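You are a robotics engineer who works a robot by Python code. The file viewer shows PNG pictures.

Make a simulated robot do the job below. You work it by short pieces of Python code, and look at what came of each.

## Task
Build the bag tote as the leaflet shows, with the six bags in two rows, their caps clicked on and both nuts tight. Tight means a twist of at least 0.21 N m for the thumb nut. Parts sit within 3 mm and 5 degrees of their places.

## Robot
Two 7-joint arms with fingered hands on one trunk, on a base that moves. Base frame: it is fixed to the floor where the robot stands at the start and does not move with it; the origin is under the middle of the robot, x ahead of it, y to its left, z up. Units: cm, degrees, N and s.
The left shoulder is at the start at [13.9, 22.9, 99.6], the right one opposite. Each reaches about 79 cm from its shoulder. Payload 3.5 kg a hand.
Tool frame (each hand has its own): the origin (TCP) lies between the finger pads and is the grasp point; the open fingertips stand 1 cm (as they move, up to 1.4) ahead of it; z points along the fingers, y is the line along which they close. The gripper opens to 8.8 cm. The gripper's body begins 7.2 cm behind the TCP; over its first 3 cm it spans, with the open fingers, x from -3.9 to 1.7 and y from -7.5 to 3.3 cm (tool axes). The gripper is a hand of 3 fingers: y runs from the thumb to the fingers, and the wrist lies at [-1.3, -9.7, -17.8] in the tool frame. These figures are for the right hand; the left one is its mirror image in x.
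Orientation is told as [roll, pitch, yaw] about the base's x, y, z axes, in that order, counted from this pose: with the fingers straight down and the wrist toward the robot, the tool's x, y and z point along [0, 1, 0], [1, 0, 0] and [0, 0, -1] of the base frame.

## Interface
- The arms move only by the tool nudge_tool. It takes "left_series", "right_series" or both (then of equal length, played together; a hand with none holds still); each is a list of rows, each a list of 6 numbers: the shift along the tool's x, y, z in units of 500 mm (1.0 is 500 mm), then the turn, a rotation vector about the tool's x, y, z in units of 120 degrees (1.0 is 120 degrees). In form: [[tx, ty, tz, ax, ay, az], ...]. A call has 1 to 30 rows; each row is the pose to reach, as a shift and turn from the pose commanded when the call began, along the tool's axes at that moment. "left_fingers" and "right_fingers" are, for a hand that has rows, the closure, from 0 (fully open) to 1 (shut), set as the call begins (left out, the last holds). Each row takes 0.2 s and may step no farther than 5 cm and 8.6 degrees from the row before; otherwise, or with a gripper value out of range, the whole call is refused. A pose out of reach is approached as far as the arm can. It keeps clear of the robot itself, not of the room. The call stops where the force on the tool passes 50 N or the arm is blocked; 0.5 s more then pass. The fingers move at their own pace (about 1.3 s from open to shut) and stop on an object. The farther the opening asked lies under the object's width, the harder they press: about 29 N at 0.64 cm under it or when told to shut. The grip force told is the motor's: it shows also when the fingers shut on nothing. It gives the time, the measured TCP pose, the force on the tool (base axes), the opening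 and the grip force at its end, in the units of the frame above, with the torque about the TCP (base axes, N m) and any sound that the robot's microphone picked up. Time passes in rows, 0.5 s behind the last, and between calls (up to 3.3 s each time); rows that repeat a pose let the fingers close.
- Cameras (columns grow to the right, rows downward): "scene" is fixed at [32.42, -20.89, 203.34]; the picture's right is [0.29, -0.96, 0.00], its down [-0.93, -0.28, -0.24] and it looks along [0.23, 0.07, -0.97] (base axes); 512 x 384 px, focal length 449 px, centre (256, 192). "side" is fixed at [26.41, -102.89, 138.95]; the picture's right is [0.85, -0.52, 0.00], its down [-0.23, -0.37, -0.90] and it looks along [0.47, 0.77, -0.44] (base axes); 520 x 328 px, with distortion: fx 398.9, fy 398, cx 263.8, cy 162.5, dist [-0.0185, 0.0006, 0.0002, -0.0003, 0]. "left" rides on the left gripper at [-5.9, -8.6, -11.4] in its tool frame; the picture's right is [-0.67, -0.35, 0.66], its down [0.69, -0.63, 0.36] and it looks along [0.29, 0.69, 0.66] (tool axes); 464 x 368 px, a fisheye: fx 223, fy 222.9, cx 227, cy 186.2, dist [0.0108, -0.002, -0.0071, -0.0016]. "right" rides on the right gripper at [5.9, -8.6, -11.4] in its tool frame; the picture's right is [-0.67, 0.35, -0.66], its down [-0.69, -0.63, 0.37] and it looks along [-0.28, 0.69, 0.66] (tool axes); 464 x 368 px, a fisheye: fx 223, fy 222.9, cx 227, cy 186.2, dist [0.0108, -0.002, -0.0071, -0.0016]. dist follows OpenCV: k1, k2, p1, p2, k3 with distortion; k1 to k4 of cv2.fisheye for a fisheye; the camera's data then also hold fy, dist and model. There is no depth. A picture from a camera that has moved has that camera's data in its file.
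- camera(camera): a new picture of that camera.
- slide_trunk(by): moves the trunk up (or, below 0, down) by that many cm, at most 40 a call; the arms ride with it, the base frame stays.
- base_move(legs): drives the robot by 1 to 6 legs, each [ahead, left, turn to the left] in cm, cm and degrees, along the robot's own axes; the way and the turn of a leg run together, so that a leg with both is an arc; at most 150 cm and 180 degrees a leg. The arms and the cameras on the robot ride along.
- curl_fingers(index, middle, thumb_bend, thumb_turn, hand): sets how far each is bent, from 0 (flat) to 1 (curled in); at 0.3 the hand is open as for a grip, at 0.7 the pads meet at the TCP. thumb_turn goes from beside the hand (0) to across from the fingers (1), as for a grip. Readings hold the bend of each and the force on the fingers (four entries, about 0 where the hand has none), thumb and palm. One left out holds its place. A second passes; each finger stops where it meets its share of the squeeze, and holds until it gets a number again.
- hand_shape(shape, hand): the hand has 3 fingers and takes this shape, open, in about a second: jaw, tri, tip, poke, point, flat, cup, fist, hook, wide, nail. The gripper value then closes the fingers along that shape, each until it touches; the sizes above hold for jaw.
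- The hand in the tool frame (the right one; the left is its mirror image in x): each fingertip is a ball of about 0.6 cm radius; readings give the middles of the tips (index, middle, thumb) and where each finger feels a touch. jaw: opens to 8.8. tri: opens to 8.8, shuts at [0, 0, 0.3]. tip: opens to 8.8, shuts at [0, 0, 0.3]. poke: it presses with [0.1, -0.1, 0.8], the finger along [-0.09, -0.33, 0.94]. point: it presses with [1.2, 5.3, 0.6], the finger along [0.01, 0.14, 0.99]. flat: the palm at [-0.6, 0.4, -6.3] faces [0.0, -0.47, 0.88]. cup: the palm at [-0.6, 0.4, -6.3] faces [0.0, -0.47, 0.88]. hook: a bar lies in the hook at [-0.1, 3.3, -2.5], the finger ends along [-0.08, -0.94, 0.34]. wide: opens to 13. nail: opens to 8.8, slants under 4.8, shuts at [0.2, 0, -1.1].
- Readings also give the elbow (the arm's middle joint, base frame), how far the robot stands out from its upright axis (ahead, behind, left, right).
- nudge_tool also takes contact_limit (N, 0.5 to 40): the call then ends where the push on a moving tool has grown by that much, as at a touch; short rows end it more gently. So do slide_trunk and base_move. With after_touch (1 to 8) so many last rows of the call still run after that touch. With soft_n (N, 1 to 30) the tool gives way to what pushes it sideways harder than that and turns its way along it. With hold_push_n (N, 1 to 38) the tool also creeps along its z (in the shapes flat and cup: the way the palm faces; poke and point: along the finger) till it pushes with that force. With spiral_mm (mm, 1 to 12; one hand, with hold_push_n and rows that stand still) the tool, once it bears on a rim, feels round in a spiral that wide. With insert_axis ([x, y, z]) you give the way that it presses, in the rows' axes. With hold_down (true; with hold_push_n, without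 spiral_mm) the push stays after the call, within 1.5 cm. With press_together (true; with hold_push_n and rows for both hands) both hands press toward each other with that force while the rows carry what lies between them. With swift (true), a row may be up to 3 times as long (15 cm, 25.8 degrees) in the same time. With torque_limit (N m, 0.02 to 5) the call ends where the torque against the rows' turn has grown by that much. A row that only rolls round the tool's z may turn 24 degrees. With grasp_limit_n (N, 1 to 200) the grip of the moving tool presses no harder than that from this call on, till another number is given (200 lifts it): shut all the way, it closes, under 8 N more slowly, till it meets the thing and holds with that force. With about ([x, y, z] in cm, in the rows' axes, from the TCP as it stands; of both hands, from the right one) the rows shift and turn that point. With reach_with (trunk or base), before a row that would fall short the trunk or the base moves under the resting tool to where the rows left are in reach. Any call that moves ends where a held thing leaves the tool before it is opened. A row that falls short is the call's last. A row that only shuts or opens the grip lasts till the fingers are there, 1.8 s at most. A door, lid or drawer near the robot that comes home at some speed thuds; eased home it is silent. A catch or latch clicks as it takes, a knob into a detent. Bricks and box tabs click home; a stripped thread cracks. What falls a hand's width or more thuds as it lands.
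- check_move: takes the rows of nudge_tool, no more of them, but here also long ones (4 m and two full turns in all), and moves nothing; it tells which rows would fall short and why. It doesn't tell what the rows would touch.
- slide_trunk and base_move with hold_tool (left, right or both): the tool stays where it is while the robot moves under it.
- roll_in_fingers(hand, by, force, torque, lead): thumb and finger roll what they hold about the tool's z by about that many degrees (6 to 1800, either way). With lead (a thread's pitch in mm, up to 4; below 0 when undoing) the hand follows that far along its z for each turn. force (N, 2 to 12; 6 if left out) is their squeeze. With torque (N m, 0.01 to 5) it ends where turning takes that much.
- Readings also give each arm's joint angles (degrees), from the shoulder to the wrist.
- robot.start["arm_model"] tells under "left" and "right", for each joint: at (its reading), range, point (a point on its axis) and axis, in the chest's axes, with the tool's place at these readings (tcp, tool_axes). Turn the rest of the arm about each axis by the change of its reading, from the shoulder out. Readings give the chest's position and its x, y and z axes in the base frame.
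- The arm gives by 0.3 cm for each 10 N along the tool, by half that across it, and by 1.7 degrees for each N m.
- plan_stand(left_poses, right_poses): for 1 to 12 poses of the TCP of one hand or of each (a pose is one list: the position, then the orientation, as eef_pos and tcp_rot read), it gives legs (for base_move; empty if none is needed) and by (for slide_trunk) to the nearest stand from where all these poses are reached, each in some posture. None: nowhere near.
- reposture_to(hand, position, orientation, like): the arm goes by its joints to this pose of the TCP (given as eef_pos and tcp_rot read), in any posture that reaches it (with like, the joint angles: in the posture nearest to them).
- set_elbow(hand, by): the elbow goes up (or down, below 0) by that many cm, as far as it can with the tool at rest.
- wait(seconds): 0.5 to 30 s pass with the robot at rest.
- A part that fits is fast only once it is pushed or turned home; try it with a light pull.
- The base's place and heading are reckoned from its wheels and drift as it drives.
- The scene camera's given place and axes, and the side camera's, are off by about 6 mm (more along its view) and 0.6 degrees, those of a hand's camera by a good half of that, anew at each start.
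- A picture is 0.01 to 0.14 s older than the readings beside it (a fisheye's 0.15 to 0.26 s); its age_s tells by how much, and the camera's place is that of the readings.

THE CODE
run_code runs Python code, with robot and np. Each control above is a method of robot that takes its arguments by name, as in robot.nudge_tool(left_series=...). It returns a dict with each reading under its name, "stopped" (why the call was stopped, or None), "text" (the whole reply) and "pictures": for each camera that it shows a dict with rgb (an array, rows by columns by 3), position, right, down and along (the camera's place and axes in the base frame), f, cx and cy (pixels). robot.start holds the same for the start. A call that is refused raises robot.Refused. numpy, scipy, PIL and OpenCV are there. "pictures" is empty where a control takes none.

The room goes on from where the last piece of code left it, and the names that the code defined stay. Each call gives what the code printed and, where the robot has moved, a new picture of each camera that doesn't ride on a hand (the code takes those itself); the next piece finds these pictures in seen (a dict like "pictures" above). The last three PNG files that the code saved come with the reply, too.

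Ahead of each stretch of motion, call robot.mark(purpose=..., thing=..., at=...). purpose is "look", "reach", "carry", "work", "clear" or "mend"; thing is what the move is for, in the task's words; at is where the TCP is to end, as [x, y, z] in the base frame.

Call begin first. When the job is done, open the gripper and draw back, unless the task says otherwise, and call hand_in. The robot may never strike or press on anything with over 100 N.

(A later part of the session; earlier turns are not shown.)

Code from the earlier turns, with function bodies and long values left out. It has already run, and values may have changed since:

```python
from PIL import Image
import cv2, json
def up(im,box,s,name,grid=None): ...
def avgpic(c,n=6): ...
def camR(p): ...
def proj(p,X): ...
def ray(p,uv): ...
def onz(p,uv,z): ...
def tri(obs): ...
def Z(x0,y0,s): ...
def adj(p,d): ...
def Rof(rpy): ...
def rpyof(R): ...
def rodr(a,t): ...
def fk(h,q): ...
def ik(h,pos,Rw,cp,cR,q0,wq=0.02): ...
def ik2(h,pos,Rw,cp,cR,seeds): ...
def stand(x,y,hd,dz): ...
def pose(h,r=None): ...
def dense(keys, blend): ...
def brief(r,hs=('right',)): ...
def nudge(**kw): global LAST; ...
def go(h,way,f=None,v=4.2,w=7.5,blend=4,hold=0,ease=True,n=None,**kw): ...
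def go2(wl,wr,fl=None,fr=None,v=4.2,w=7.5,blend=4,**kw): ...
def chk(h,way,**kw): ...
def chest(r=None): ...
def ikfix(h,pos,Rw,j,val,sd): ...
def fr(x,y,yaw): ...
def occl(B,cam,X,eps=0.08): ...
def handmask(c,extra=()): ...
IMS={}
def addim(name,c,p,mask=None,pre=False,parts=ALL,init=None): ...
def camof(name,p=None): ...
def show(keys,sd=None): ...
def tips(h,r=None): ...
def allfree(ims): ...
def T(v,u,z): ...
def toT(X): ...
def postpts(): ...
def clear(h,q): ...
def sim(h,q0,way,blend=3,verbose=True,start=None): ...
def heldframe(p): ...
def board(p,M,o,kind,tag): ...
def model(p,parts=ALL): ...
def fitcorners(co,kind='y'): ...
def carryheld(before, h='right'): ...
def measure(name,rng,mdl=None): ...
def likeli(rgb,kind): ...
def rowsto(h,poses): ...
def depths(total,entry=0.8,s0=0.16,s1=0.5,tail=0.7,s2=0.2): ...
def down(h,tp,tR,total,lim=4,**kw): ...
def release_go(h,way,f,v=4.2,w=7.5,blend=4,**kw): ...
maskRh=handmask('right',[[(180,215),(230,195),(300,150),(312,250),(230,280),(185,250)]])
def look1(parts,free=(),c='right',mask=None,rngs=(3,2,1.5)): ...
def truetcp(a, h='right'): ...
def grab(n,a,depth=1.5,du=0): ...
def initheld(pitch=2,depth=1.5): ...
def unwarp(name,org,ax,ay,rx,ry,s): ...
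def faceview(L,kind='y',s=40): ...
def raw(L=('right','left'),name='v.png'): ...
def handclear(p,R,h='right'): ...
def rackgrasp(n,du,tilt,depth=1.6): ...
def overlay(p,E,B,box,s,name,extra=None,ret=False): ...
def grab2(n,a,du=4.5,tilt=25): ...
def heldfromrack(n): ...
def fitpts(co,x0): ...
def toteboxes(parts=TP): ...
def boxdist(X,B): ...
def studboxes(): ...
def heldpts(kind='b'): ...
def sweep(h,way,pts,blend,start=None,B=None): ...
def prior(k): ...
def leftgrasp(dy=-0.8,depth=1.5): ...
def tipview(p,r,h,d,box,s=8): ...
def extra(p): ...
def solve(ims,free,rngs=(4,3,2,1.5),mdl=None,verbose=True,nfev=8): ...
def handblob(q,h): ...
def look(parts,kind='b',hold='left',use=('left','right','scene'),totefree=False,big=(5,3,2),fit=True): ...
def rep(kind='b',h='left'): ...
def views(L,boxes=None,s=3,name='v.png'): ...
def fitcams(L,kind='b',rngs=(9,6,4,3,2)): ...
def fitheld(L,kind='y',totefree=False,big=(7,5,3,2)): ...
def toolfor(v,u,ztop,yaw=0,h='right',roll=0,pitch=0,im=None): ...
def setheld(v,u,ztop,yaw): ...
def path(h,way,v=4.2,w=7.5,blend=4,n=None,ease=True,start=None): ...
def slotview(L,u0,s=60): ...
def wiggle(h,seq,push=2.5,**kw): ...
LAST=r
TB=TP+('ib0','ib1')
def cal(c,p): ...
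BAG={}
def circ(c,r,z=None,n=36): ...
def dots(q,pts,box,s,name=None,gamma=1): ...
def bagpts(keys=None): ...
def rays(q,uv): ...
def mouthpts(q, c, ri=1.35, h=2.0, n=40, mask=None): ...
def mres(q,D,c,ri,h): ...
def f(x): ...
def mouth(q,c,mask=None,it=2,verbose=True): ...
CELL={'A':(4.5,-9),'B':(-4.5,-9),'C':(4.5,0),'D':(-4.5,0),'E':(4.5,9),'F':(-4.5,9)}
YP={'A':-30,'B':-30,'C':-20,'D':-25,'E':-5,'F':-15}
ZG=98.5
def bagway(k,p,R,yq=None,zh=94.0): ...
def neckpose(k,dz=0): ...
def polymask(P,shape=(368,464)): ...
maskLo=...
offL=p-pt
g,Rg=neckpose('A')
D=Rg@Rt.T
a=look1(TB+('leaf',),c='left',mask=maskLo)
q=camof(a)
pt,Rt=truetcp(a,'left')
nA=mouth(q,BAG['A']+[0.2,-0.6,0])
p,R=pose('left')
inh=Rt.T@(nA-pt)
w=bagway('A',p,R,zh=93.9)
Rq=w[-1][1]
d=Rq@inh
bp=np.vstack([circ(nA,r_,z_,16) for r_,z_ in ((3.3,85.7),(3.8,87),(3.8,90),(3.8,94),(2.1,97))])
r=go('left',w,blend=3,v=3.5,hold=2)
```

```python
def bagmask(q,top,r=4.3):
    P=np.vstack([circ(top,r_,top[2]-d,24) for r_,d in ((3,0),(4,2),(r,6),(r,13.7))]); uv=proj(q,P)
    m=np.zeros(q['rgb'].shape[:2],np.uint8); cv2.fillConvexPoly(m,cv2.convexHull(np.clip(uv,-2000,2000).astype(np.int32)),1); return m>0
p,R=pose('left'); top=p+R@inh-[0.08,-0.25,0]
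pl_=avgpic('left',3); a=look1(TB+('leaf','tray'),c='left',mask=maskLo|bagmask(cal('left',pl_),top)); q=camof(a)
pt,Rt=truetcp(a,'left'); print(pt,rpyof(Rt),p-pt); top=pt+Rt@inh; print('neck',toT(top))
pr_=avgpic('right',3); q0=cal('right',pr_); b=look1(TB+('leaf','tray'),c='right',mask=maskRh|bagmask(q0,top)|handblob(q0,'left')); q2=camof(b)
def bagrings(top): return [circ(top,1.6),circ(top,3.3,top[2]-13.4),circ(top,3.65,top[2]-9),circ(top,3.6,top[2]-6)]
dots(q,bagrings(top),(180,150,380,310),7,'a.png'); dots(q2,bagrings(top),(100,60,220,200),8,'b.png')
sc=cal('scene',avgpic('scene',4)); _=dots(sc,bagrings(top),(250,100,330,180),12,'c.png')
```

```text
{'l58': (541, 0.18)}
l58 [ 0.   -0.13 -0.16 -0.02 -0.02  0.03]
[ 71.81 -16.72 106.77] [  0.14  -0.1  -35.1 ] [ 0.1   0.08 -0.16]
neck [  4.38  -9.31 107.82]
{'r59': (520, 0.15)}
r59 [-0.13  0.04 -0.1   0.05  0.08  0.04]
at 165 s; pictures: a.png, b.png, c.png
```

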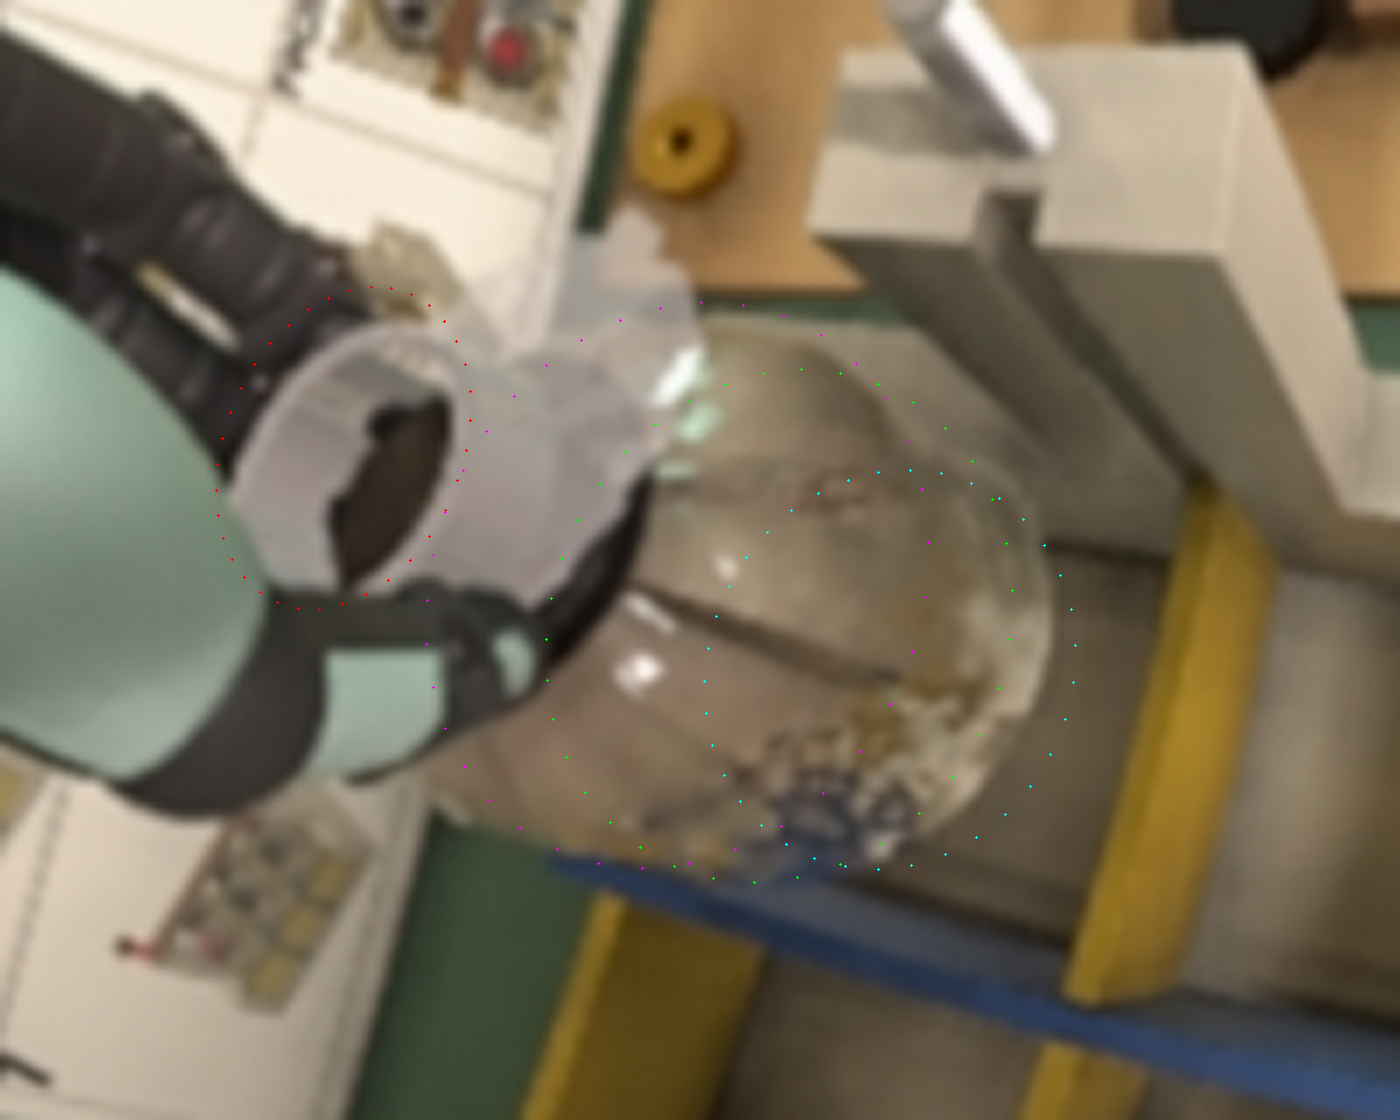

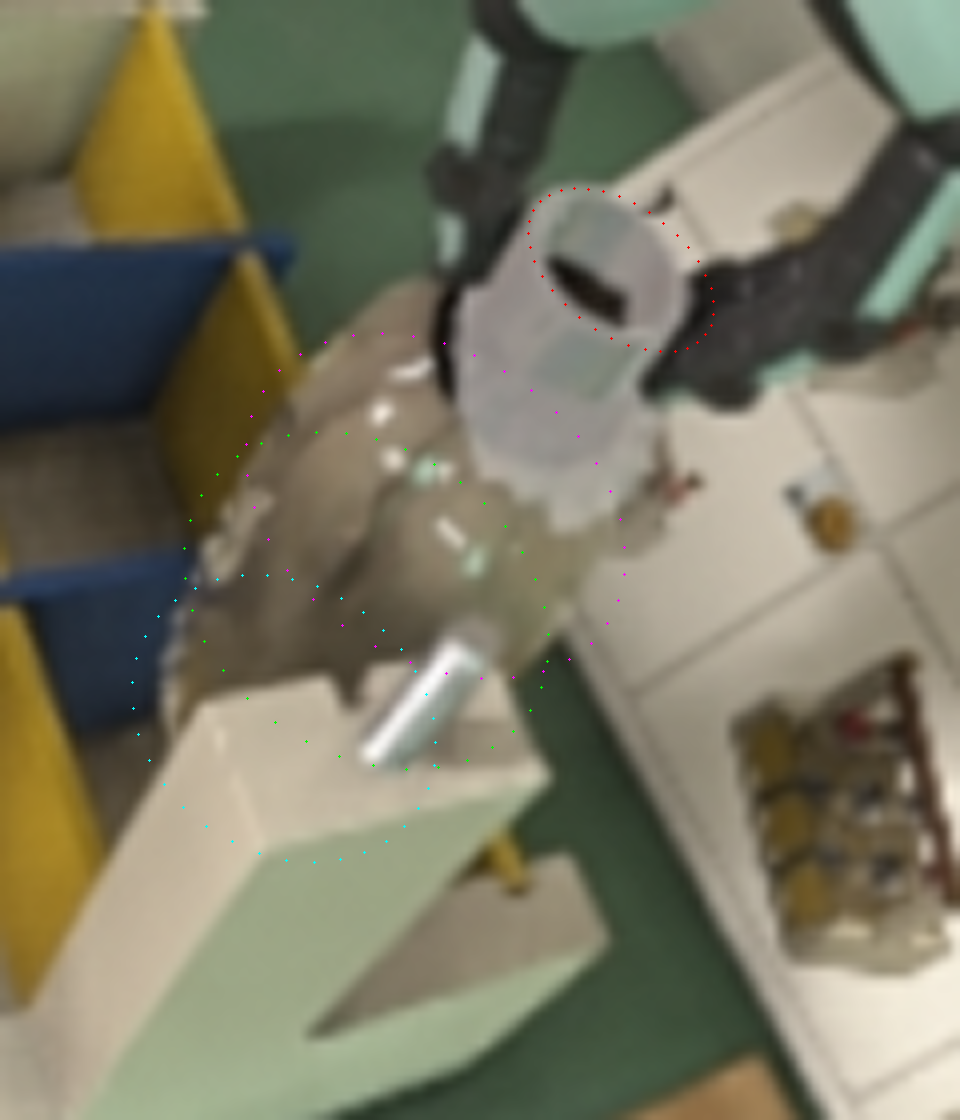

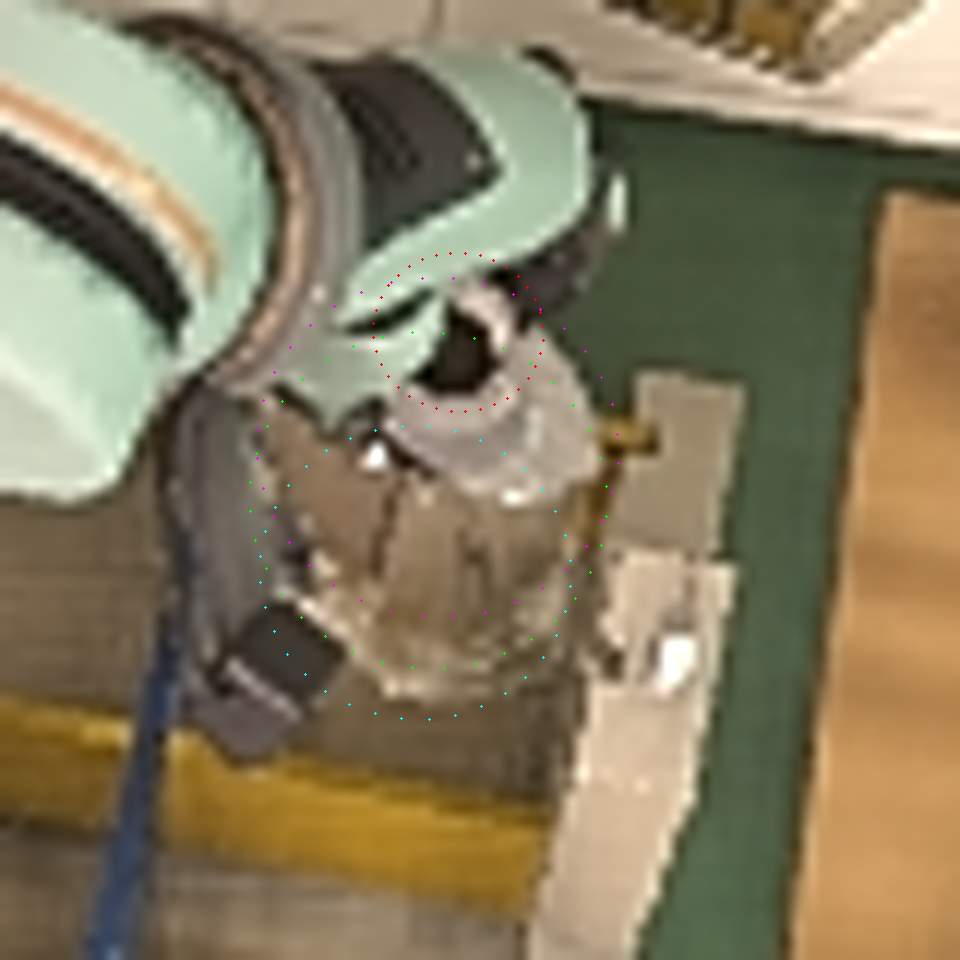

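```python
inh=np.array([-0.22,0.38,-1.05]); c=pt+Rt@inh; d=T(4.53,-9,0)-c; d[2]=0; print(toT(c),d)
p,R=pose('left'); drop=pt[2]-(98.31+0.48)
ds=[0.4]+list(np.arange(0.9,drop-0.5,0.5))+[drop-0.45,drop-0.25,drop-0.05,drop+0.15,drop+0.35]
r=nudge(left_series=rowsto('left',[(p+d*min(1,x/0.9)-[0,0,x],R) for x in ds]),contact_limit=2.5)
print(drop,p[2]-pose('left')[0][2],r['left_fingertips'])
raw()
```

```text
[  4.35  -9.12 107.82] [0.17 0.13 0.  ]
t=169.4 stopped=stopped in row 19 (left hand): the force on the tool changed by as much as was asked; the commanded pose now lies on the row's line, as far along as the tool got
 left: pos [72.21, -16.55, 98.99] rot [0.1, -0.1, -35.1] F [-0.7, -0.9, -1.3] T [0.0, 0.01, -0.02] w 1.81 grip 15.1 ff [5.8, 6.6, 0.0, 0.1, 12.6, 0.0] q [122.1, 41.4, -95.1, 92.4, 100.8, -56.8, 64.8]
  >> left joints allow a turn about the tool's z of: [100.0, -80.0] | stopped in row 19 (left hand): the force on the tool changed by as much as was asked; the commanded pose now lies on the row's line, as far along as the tool got
7.978484608893197 7.6200000000000045 [[-0.46, 1.64, 0.18], [1.04, 0.99, 0.23], [-0.24, -1.61, 0.2]]
at 169 s; pictures: scene, side, v.png
```

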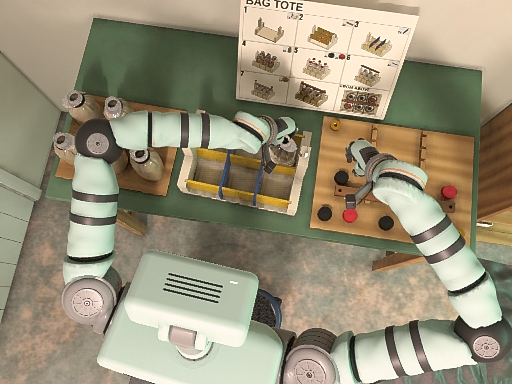

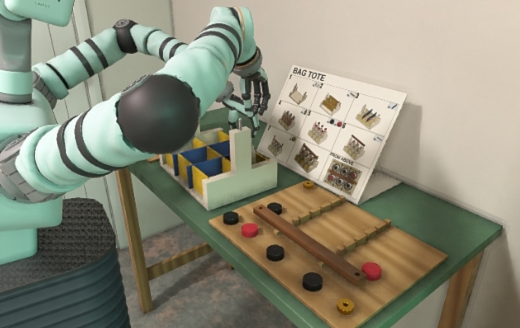

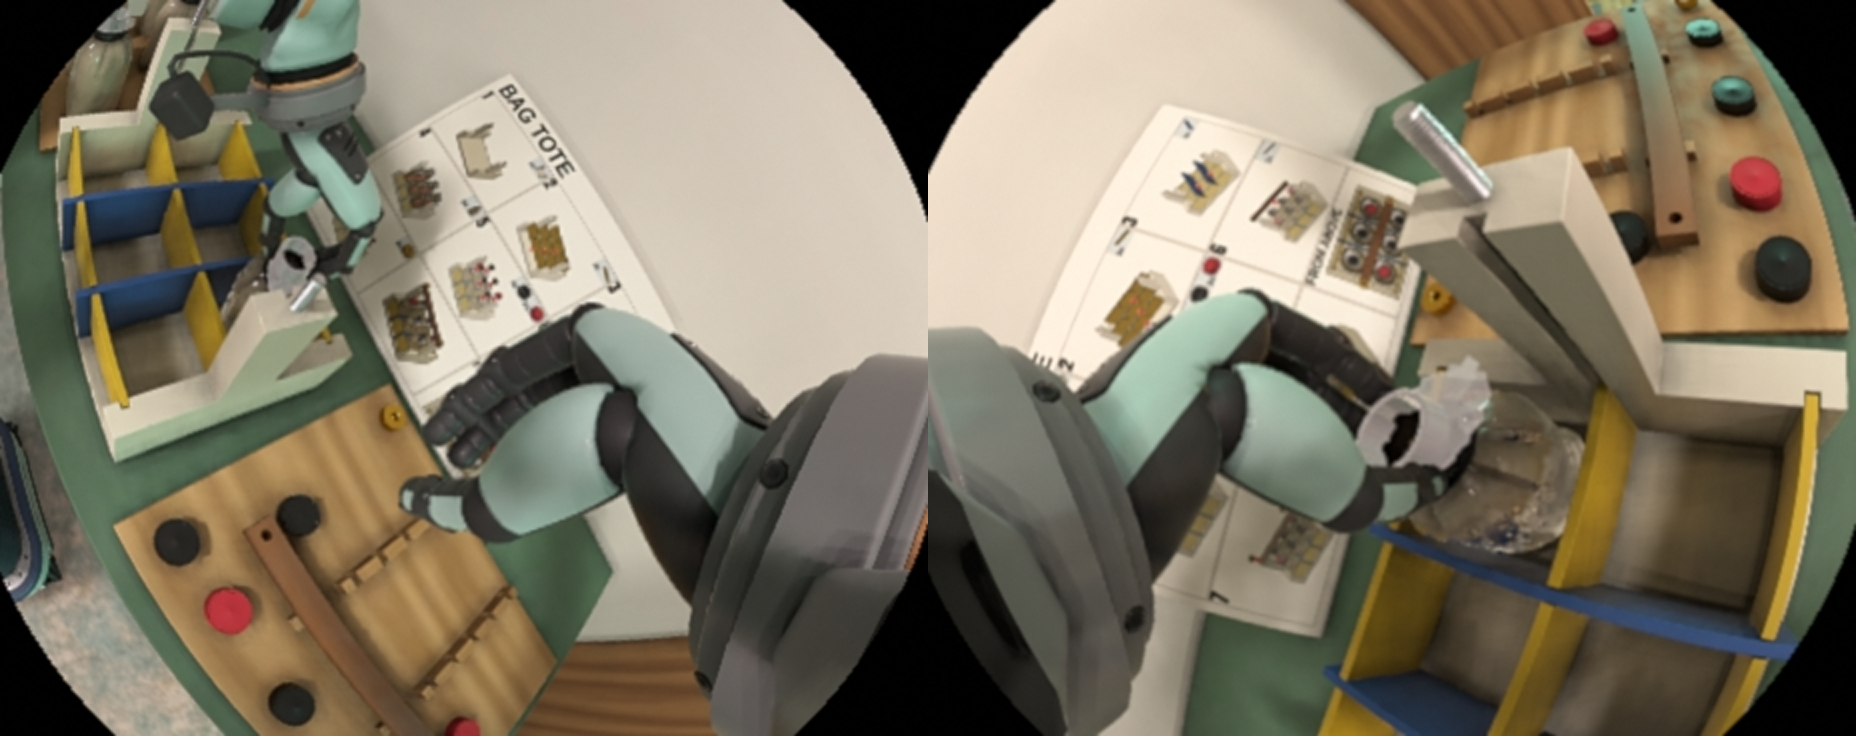

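```python
robot.mark(purpose='clear',thing='first bag',at=list(pose('left')[0]+[0,0,3]))
p,R=pose('left')
r=nudge(left_series=rowsto('left',[(p-[0,0,0.1],R)]*3+[(p+[0,0,z],R) for z in (0.5,1.5,2.3,2.5,2.5)]),left_fingers=0.42)
top=T(4.5,-9,99.84)
pl_=avgpic('left',3); a=look1(TB+('leaf','tray'),c='left',mask=maskLo|bagmask(cal('left',pl_),top)); q=camof(a)
c=mouth(q,top); print(toT(c))
sc=cal('scene',avgpic('scene',4)); print(toT(mouth(sc,top)))
dots(q,bagrings(c),(180,150,380,310),7,'a.png');_=dots(sc,bagrings(c),(250,100,330,180),12,'c.png')
```

```text
t=171.1 stopped=None
 left: pos [71.98, -16.43, 101.31] rot [0.0, -0.2, -35.1] F [-0.8, 0.2, 0.4] T [0.0, 0.01, 0.0] w 5.12 grip 0.1 ff [0.0, 0.0, 0.0, 0.0, 0.0, 0.1] q [123.9, 42.1, -93.6, 91.3, 105.0, -59.3, 62.9]
  >> left joints allow a turn about the tool's z of: [90.0, -80.0]
{'l60': (557, 0.21)}
l60 [ 0.12  0.33  0.   -0.02  0.01  0.09]
mouth [ 72.03 -16.83  99.84] n 40 med res 0.19
[ 4.42 -8.83 99.84]
mouth [ 72.   -16.83  99.84] n 40 med res 0.19
[ 4.38 -8.82 99.84]
at 171 s; pictures: scene, side, a.png, c.png
```

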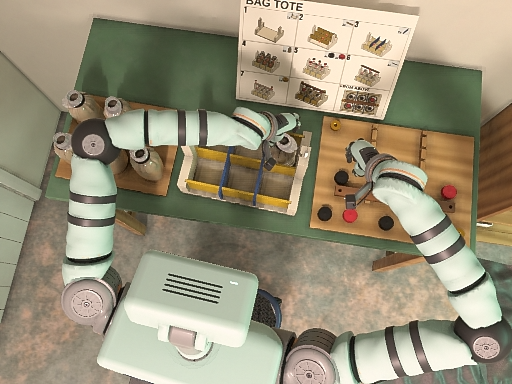

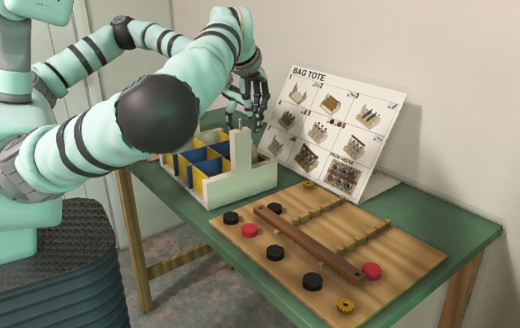

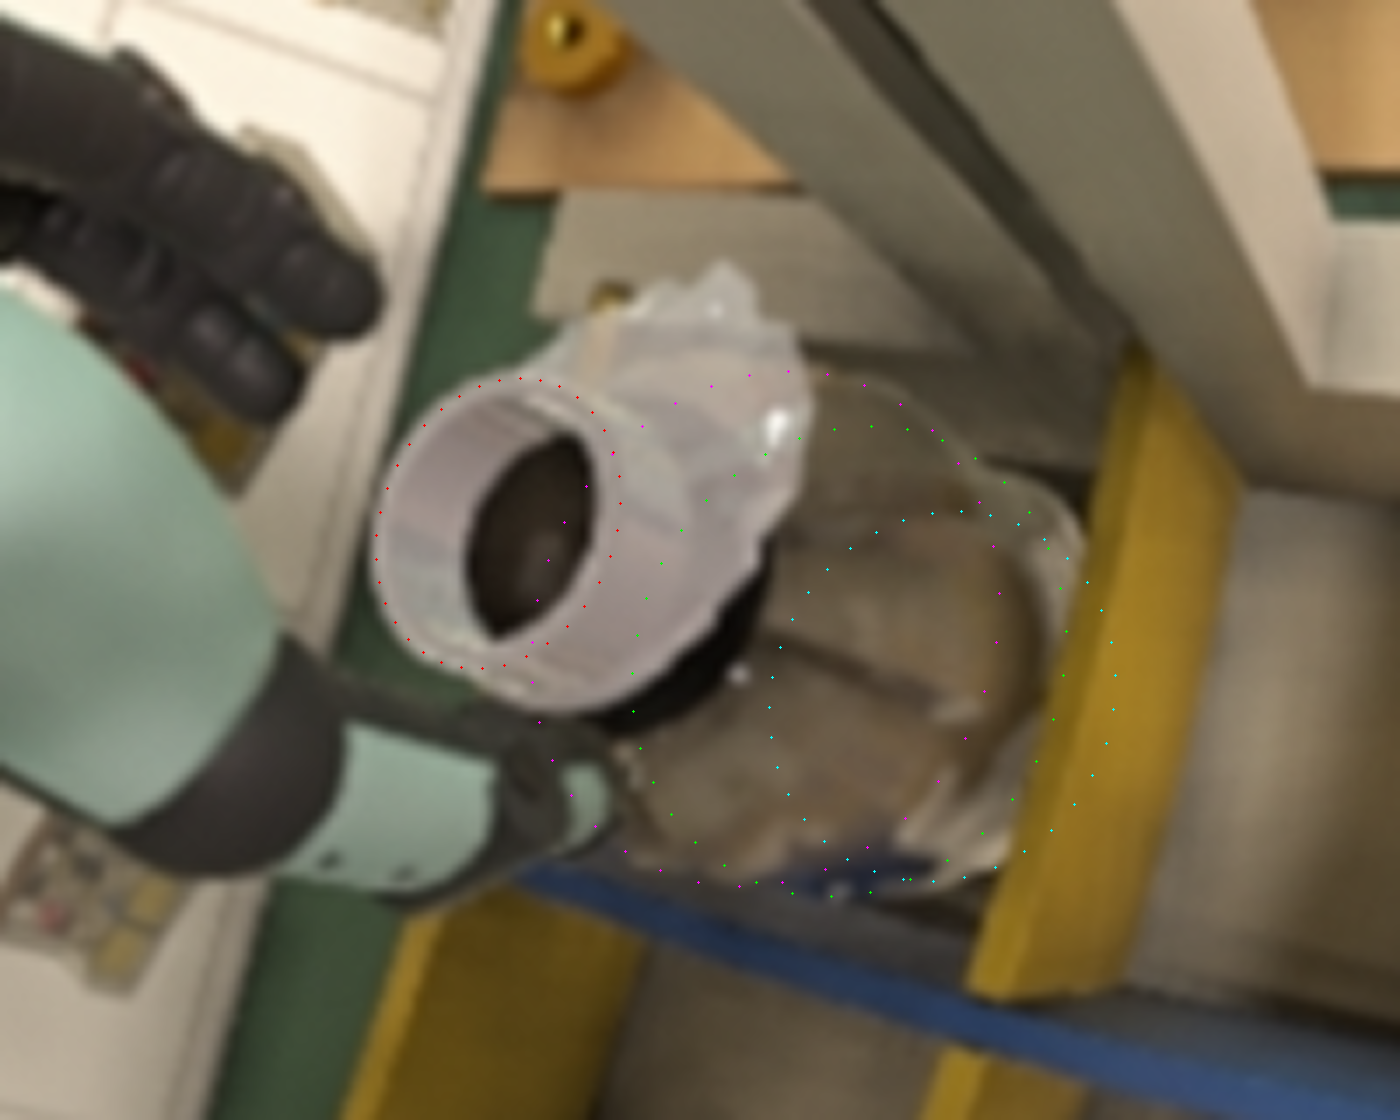

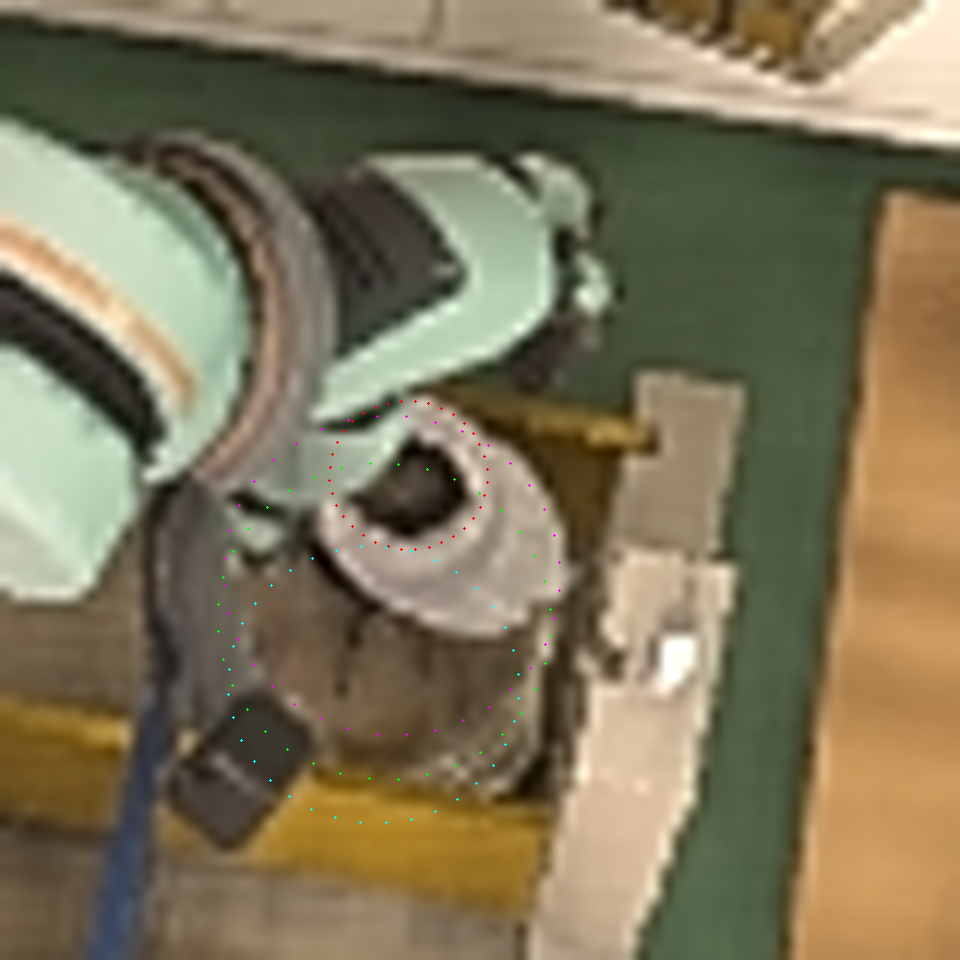

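```python
print(truetcp(a,'left')[0]-pose('left')[0])
PLACED={'A':c}
offL=np.array([0.08,-0.2,0.0])
def neckpose(k,dz=0):
    Rg=Rof([0,0,YP[k]]); return np.r_[BAG[k][:2],ZG+dz]-Rg@[0.05,0.3,0], Rg
def tobag(k,name,pre=(),force=9,lift=110.5):
    p,R=pose('left'); g,Rg=neckpose(k); g=g+offL
    way=list(pre)+[(np.r_[p[:2],lift],R),(np.r_[g[:2],lift],Rg),(g+[0,0,2.5],Rg),(g,Rg)]
    sim('left',LAST['left_joint angles'],way,blend=4)
    robot.mark(purpose='reach',thing=name,at=list(g))
    r=go('left',way,blend=4,hold=1)
    if r['stopped']: return
    a=look1(TB+('leaf',),c='left',mask=maskLo|bagmask(cal('left',avgpic('left',1)),BAG[k])); q=camof(a)
    pt,Rt=truetcp(a,'left'); n=mouth(q,BAG[k]); print('neck in tool',Rt.T@(n-pt),'off',pose('left')[0]-pt)
    return a
a=tobag('B','second bag')
_=dots(camof(a),bagrings(BAG['B']),(100,60,464,368),3,'a.png')
```

```text
[-0.12  0.27 -0.2 ]
[117. 110. -99. 133. 109. -56.  34.] elbow [ 28.83  40.18 119.16] min clear [19.6 18.1 15.3 14.5] margin 11
t=175.6 stopped=None
 left: pos [59.13, 15.9, 98.53] rot [-0.1, 0.0, -30.0] F [0.3, -0.1, -1.0] T [0.01, 0.0, 0.0] w 5.12 grip 0.1 ff [0.1, 0.0, 0.1, 0.1, 0.0, 0.1] q [112.2, 109.5, -94.7, 133.6, 108.0, -55.0, 35.0]
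  >> left joints allow a turn about the tool's z of: [60.0, -90.0]
{'l61': (496, 0.18)}
l61 [-0.1   0.26 -0.27 -0.06 -0.02 -0.05]
mouth [59.26 16.26 99.36] n 40 med res 0.19
neck in tool [ 0.19  0.26 -0.68] off [ 0.19 -0.32 -0.15]
at 176 s; pictures: scene, side, a.png
```

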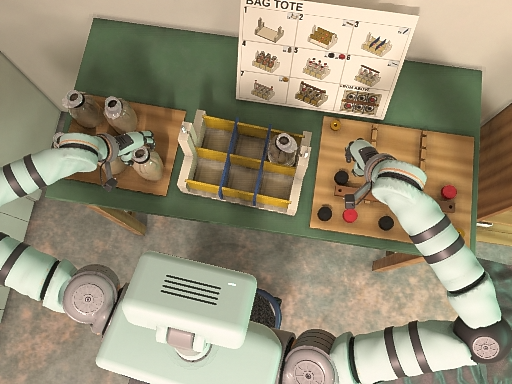

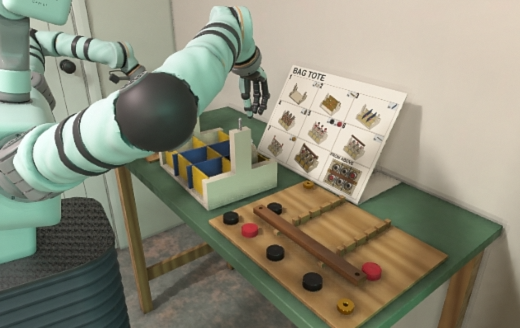

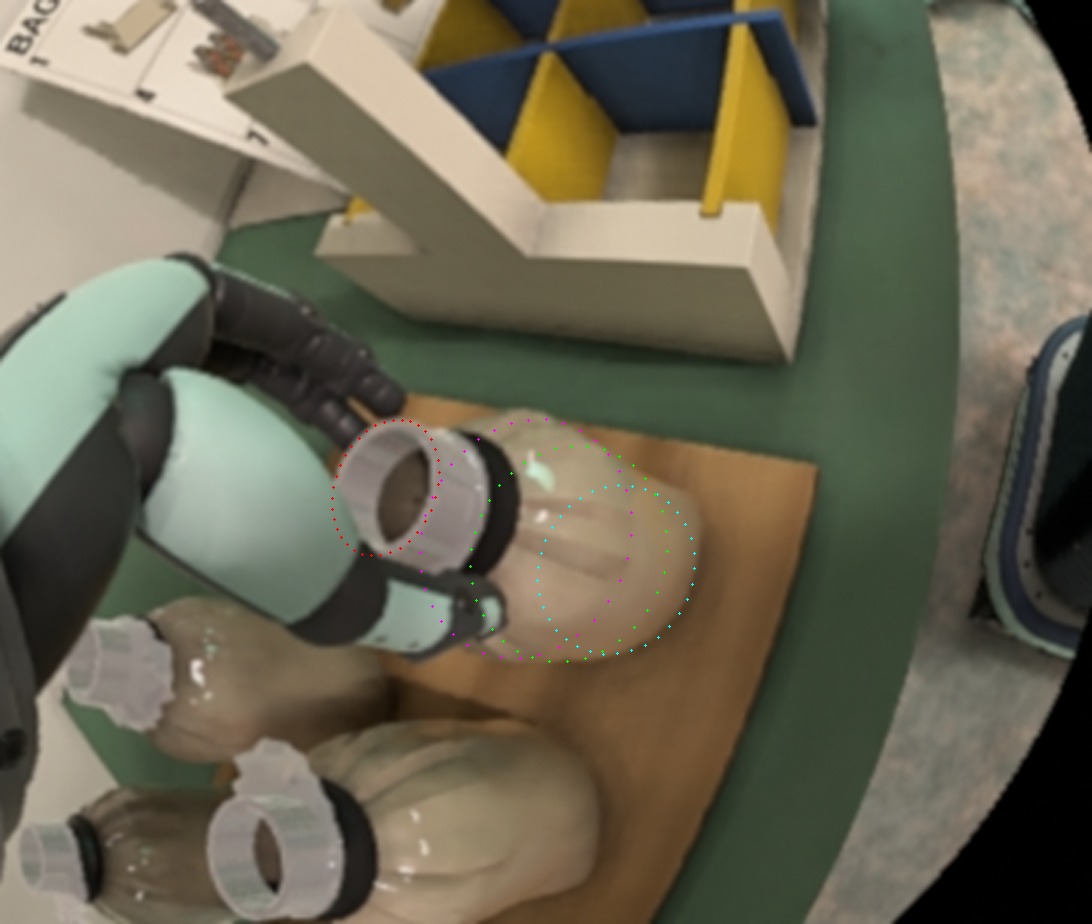

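```python
def pinch(k,a,force=9,nrows=5):
    pt,Rt=truetcp(a,'left'); dz=float(np.clip(pt[2]-98.45,0,0.4))
    r=nudge(left_series=[[0,0,dz/50,0,0,0]]*nrows,left_fingers=1.0,grasp_limit_n=force); print(r['left_fingertips'],r.get('left_touch'))
    b=look1(TB+('leaf',),c='left',mask=IMS[a]['mask']); q=camof(b)
    pt,Rt=truetcp(b,'left'); n=mouth(q,BAG[k]); print('neck in tool',Rt.T@(n-pt),'moved',n-BAG[k],'off',pose('left')[0]-pt)
    return b,n
b,n=pinch('B',a)
_=dots(camof(b),bagrings(BAG['B']),(180,150,380,310),6,'a.png')
```

```text
t=177.1 stopped=None
 left: pos [59.02, 15.97, 98.39] rot [-0.1, 0.0, -30.0] F [-0.5, -0.2, 0.3] T [0.0, 0.01, 0.03] w 2.45 grip 8.8 ff [1.5, 0.9, 0.1, 0.0, 3.0, 0.1] q [111.9, 109.4, -94.8, 133.8, 107.4, -54.7, 35.2]
  >> left joints allow a turn about the tool's z of: [60.0, -90.0]
[[-0.48, 1.54, 0.35], [0.88, 1.58, 0.35], [-0.06, -2.19, 0.28]] [[-0.31, 1.19, 0.31], [0.79, 1.1, 0.23], [-0.01, -1.68, 0.35]]
{'l62': (496, 0.2)}
l62 [-0.02  0.24 -0.22 -0.09 -0.03 -0.06]
mouth [59.23 16.24 99.36] n 38 med res 0.23
neck in tool [ 0.2   0.36 -0.91] moved [-0.08  0.02  0.  ] off [ 0.2  -0.27 -0.07]
at 177 s; pictures: scene, side, a.png
```

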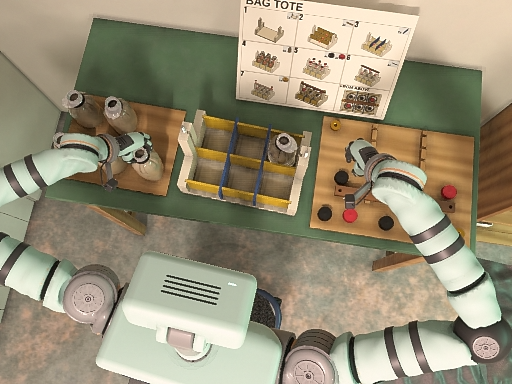

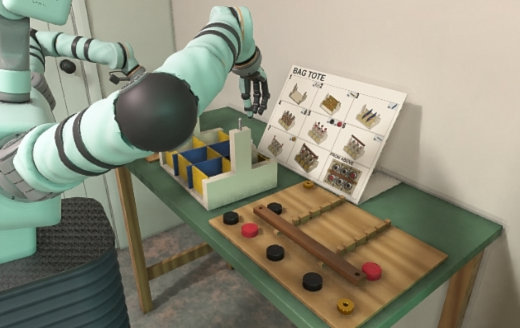

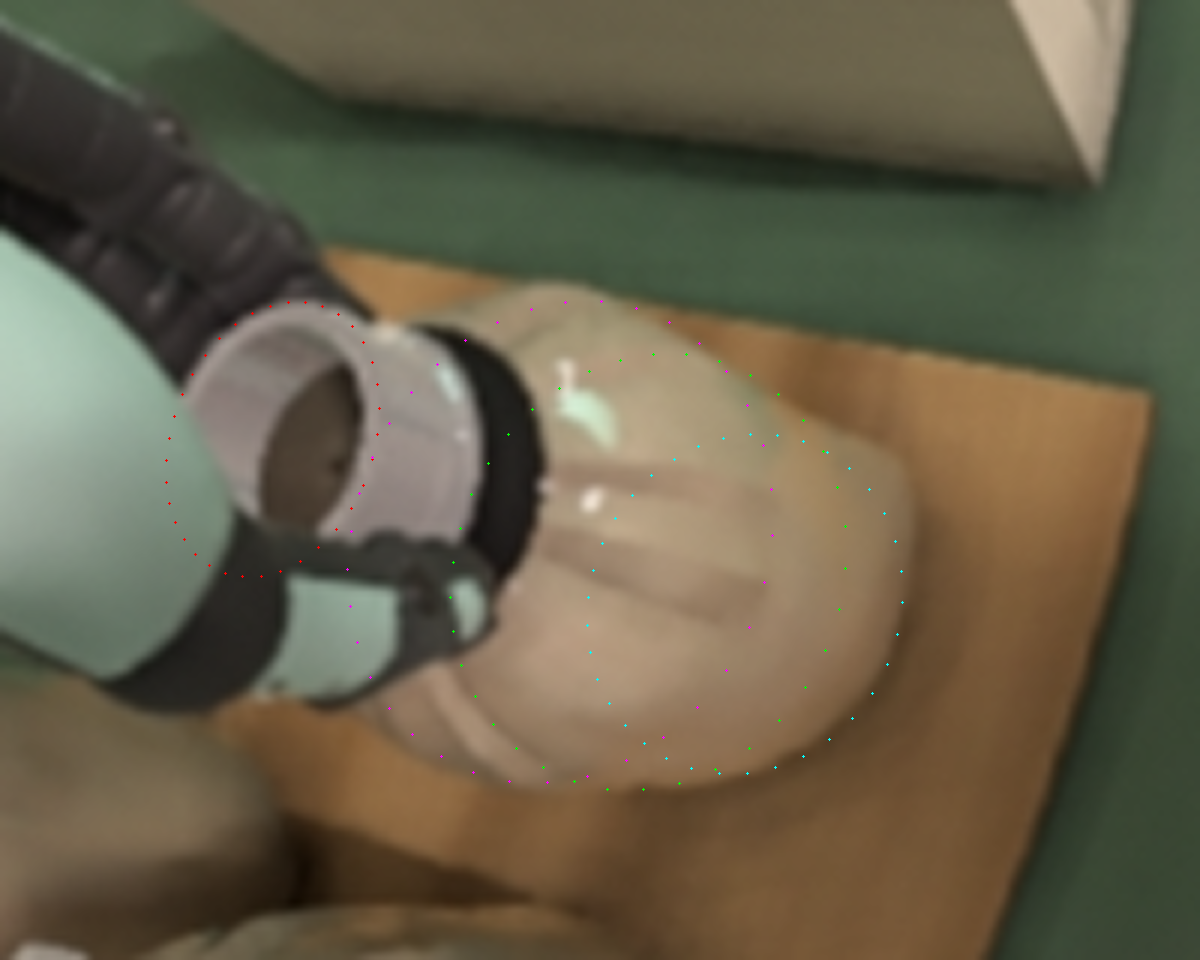

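```python
def carrybag(k,b,n,name,force=10,offQ=(0.05,-0.05)):
    global inh,zgrip
    pt,Rt=truetcp(b,'left'); p,R=pose('left'); inh=Rt.T@(n-pt); zgrip=pt[2]
    w=bagway(k,p,R,zh=93.9); Rq=w[-1][1]; d=Rq@inh; w[-1]=(w[-1][0]-[d[0],d[1],0]+np.r_[offQ,0],Rq)
    bp=np.vstack([circ(n,r_,z_,16) for r_,z_ in ((3.3,85.7),(3.8,87),(3.8,90),(3.8,94),(2.1,97))])
    sweep('left',w,bp,3)
    robot.mark(purpose='carry',thing=name,at=list(T(*CELL[k],ZG+0.48)))
    rows=path('left',w,v=3.5,blend=3)
    r=nudge(left_series=[[0.0]*6]+rows+[rows[-1]],grasp_limit_n=force); print(r['left_fingertips'],r.get('left_touch'))
    return seebag(k)
def placedmask(q):
    m=np.zeros(q['rgb'].shape[:2],bool)
    for c in PLACED.values(): m|=bagmask(q,c)
    return m
def seebag(k):
    p,R=pose('left'); top=p+R@inh
    pl_=avgpic('left',3); q0=cal('left',pl_); a=look1(TB+('leaf','tray'),c='left',mask=maskLo|bagmask(q0,top)|placedmask(q0)); q=camof(a)
    pt,Rt=truetcp(a,'left'); top=pt+Rt@inh; print('off',p-pt,'neck by old grip',toT(top),'by mouth',toT(mouth(q,top,verbose=False)))
    pr_=avgpic('right',3); q0=cal('right',pr_); b=look1(TB+('leaf','tray'),c='right',mask=maskRh|bagmask(q0,top)|handblob(q0,'left')|placedmask(q0)); q2=camof(b)
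    u0,v0=proj(q2,top-[0,0,5])[0].astype(int); u0=np.clip(u0,60,400); v0=np.clip(v0,80,280)
    Image.fromarray(np.hstack([dots(q,bagrings(top),(180,150,380,310),6),dots(q2,bagrings(top),(u0-60,v0-80,u0+60,v0+80),6)])).save('a.png')
    return a,top
a,top=carrybag('B',b,n,'second bag')
```

```text
held clearance [5.7 5.7 5.7 5.7 5.7 5.3 4.3 3.1 2.2 2.  2.  1.9 1.8 1.7 2.  2.  1.9 1.9 1.8 1.7 1.7 1.6 1.6 1.5 1.5 1.4 1.4 1.4 1.4] {'knuckle': 5.5, 'palm': 10.5, 'flange': 15.0, 'wrist': 19.2, 'cam': 16.2}
t=181.7 stopped=None
 left: pos [63.1, -17.77, 106.42] rot [0.1, 0.0, -10.2] F [-0.4, -0.2, -2.9] T [-0.02, 0.0, 0.02] w 2.03 grip 10.1 ff [5.2, 2.4, 0.0, 0.1, 7.0, 0.0] q [138.2, 39.9, -92.8, 104.7, 112.2, -82.9, 111.0]
  >> left joints allow a turn about the tool's z of: [130.0, -70.0]
[[-0.52, 1.42, 0.36], [1.03, 1.58, 0.29], [0.04, -1.78, 0.21]] [[-0.31, 1.1, 0.33], [0.92, 1.1, 0.29], [0.08, -1.39, 0.26]]
{'l63': (496, 0.16)}
l63 [ 0.13  0.   -0.15 -0.04 -0.01  0.01]
off [ 0.18  0.09 -0.01] neck by old grip [ -4.34  -9.16 107.34] by mouth [ -4.2   -9.15 107.34]
{'r64': (327, 0.16)}
r64 [-0.14  0.03 -0.1   0.03  0.08  0.05]
at 182 s; pictures: scene, side, a.png
```

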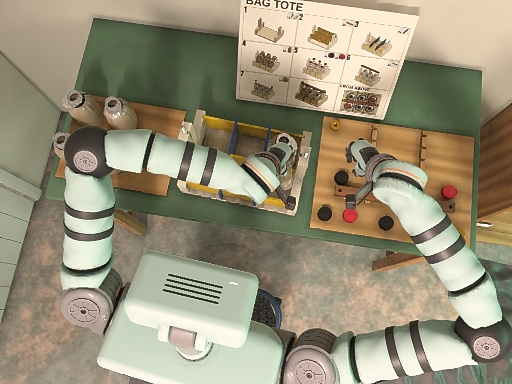

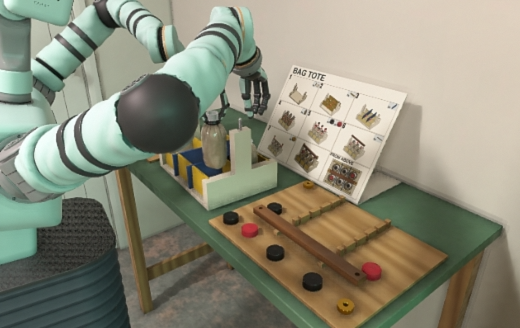

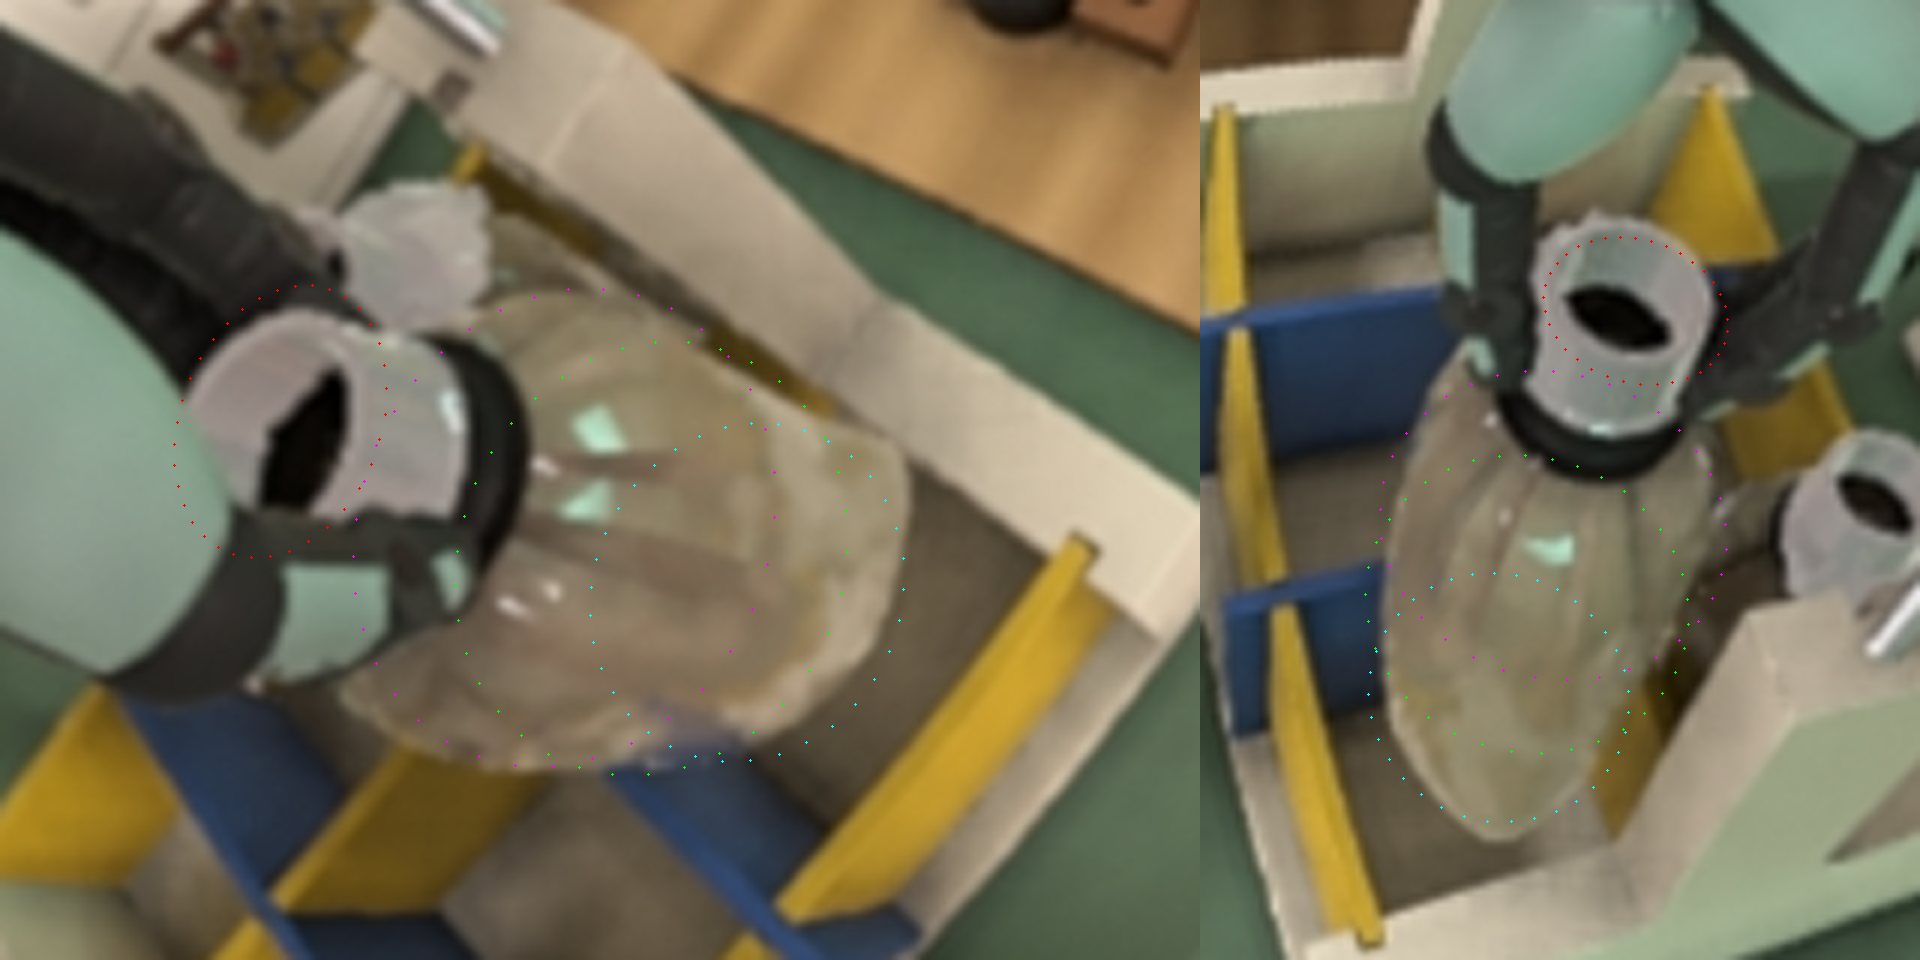

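```python
def setbag(k,a,top,name,bias=(0.05,-0.04)):
    v,u=CELL[k]; d=T(v+bias[0],u+bias[1],0)-top; d[2]=0
    pt,Rt=truetcp(a,'left'); p,R=pose('left'); drop=pt[2]-(zgrip+0.48)
    ds=[0.4]+list(np.arange(0.9,drop-0.5,0.5))+[drop-0.4,drop-0.2,drop,drop+0.2,drop+0.35]
    r=nudge(left_series=rowsto('left',[(p+d*min(1,x/0.9)-[0,0,x],R) for x in ds]),contact_limit=2.5)
    went=p[2]-pose('left')[0][2]; print('drop',drop,'went',went,r['left_fingertips'])
    if went<drop-0.7: raw(); return
    robot.mark(purpose='clear',thing=name,at=list(pose('left')[0]+[0,0,2.5]))
    p,R=pose('left')
    r=nudge(left_series=rowsto('left',[(p-[0,0,0.1],R)]*3+[(p+[0,0,z],R) for z in (0.5,1.5,2.3,2.5,2.5)]),left_fingers=0.42)
    return checkbag(k)
def checkbag(k):
    top=T(*CELL[k],99.84)
    q0=cal('left',avgpic('left',1)); a=look1(TB+('leaf','tray'),c='left',mask=maskLo|bagmask(q0,top)|placedmask(q0)); q=camof(a)
    c=mouth(q,top,verbose=False); PLACED[k]=c; print(k,'stands at',toT(c),'off',pose('left')[0]-truetcp(a,'left')[0])
    dots(q,bagrings(c),(150,100,400,340),4,'a.png'); return a
a=setbag('B',a,top,'second bag')
```

```text
t=186.4 stopped=stopped in row 19 (left hand): the force on the tool changed by as much as was asked; the commanded pose now lies on the row's line, as far along as the tool got
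 left: pos [62.84, -17.6, 98.83] rot [0.1, -0.1, -10.2] F [0.8, 0.0, -0.3] T [-0.01, 0.02, 0.05] w 2.13 grip 9.5 ff [5.2, 3.3, 0.1, 0.1, 7.7, 0.1] q [132.0, 36.7, -97.0, 109.9, 99.6, -78.6, 119.6]
  >> left joints allow a turn about the tool's z of: [140.0, -60.0] | stopped in row 19 (left hand): the force on the tool changed by as much as was asked; the commanded pose now lies on the row's line, as far along as the tool got
drop 7.4976868685803595 went 7.590000000000003 [[-0.52, 1.42, 0.36], [0.87, 1.42, 0.3], [0.04, -1.78, 0.21]]
t=188.0 stopped=None
 left: pos [62.96, -17.63, 101.32] rot [0.1, 0.0, -10.2] F [-0.3, 0.5, 0.0] T [0.0, 0.0, -0.01] w 5.03 grip 0.1 ff [0.0, 0.0, 0.0, 0.0, 0.1, 0.0] q [134.1, 38.0, -95.5, 108.7, 103.9, -79.7, 116.7]
  >> left joints allow a turn about the tool's z of: [130.0, -70.0]
{'l65': (515, 0.2)}
l65 [ 0.18  0.19  0.05 -0.08  0.06 -0.09]
B stands at [-4.65 -8.74 99.84] off [ 0.17 -0.05  0.24]
at 188 s; pictures: scene, side, a.png
```

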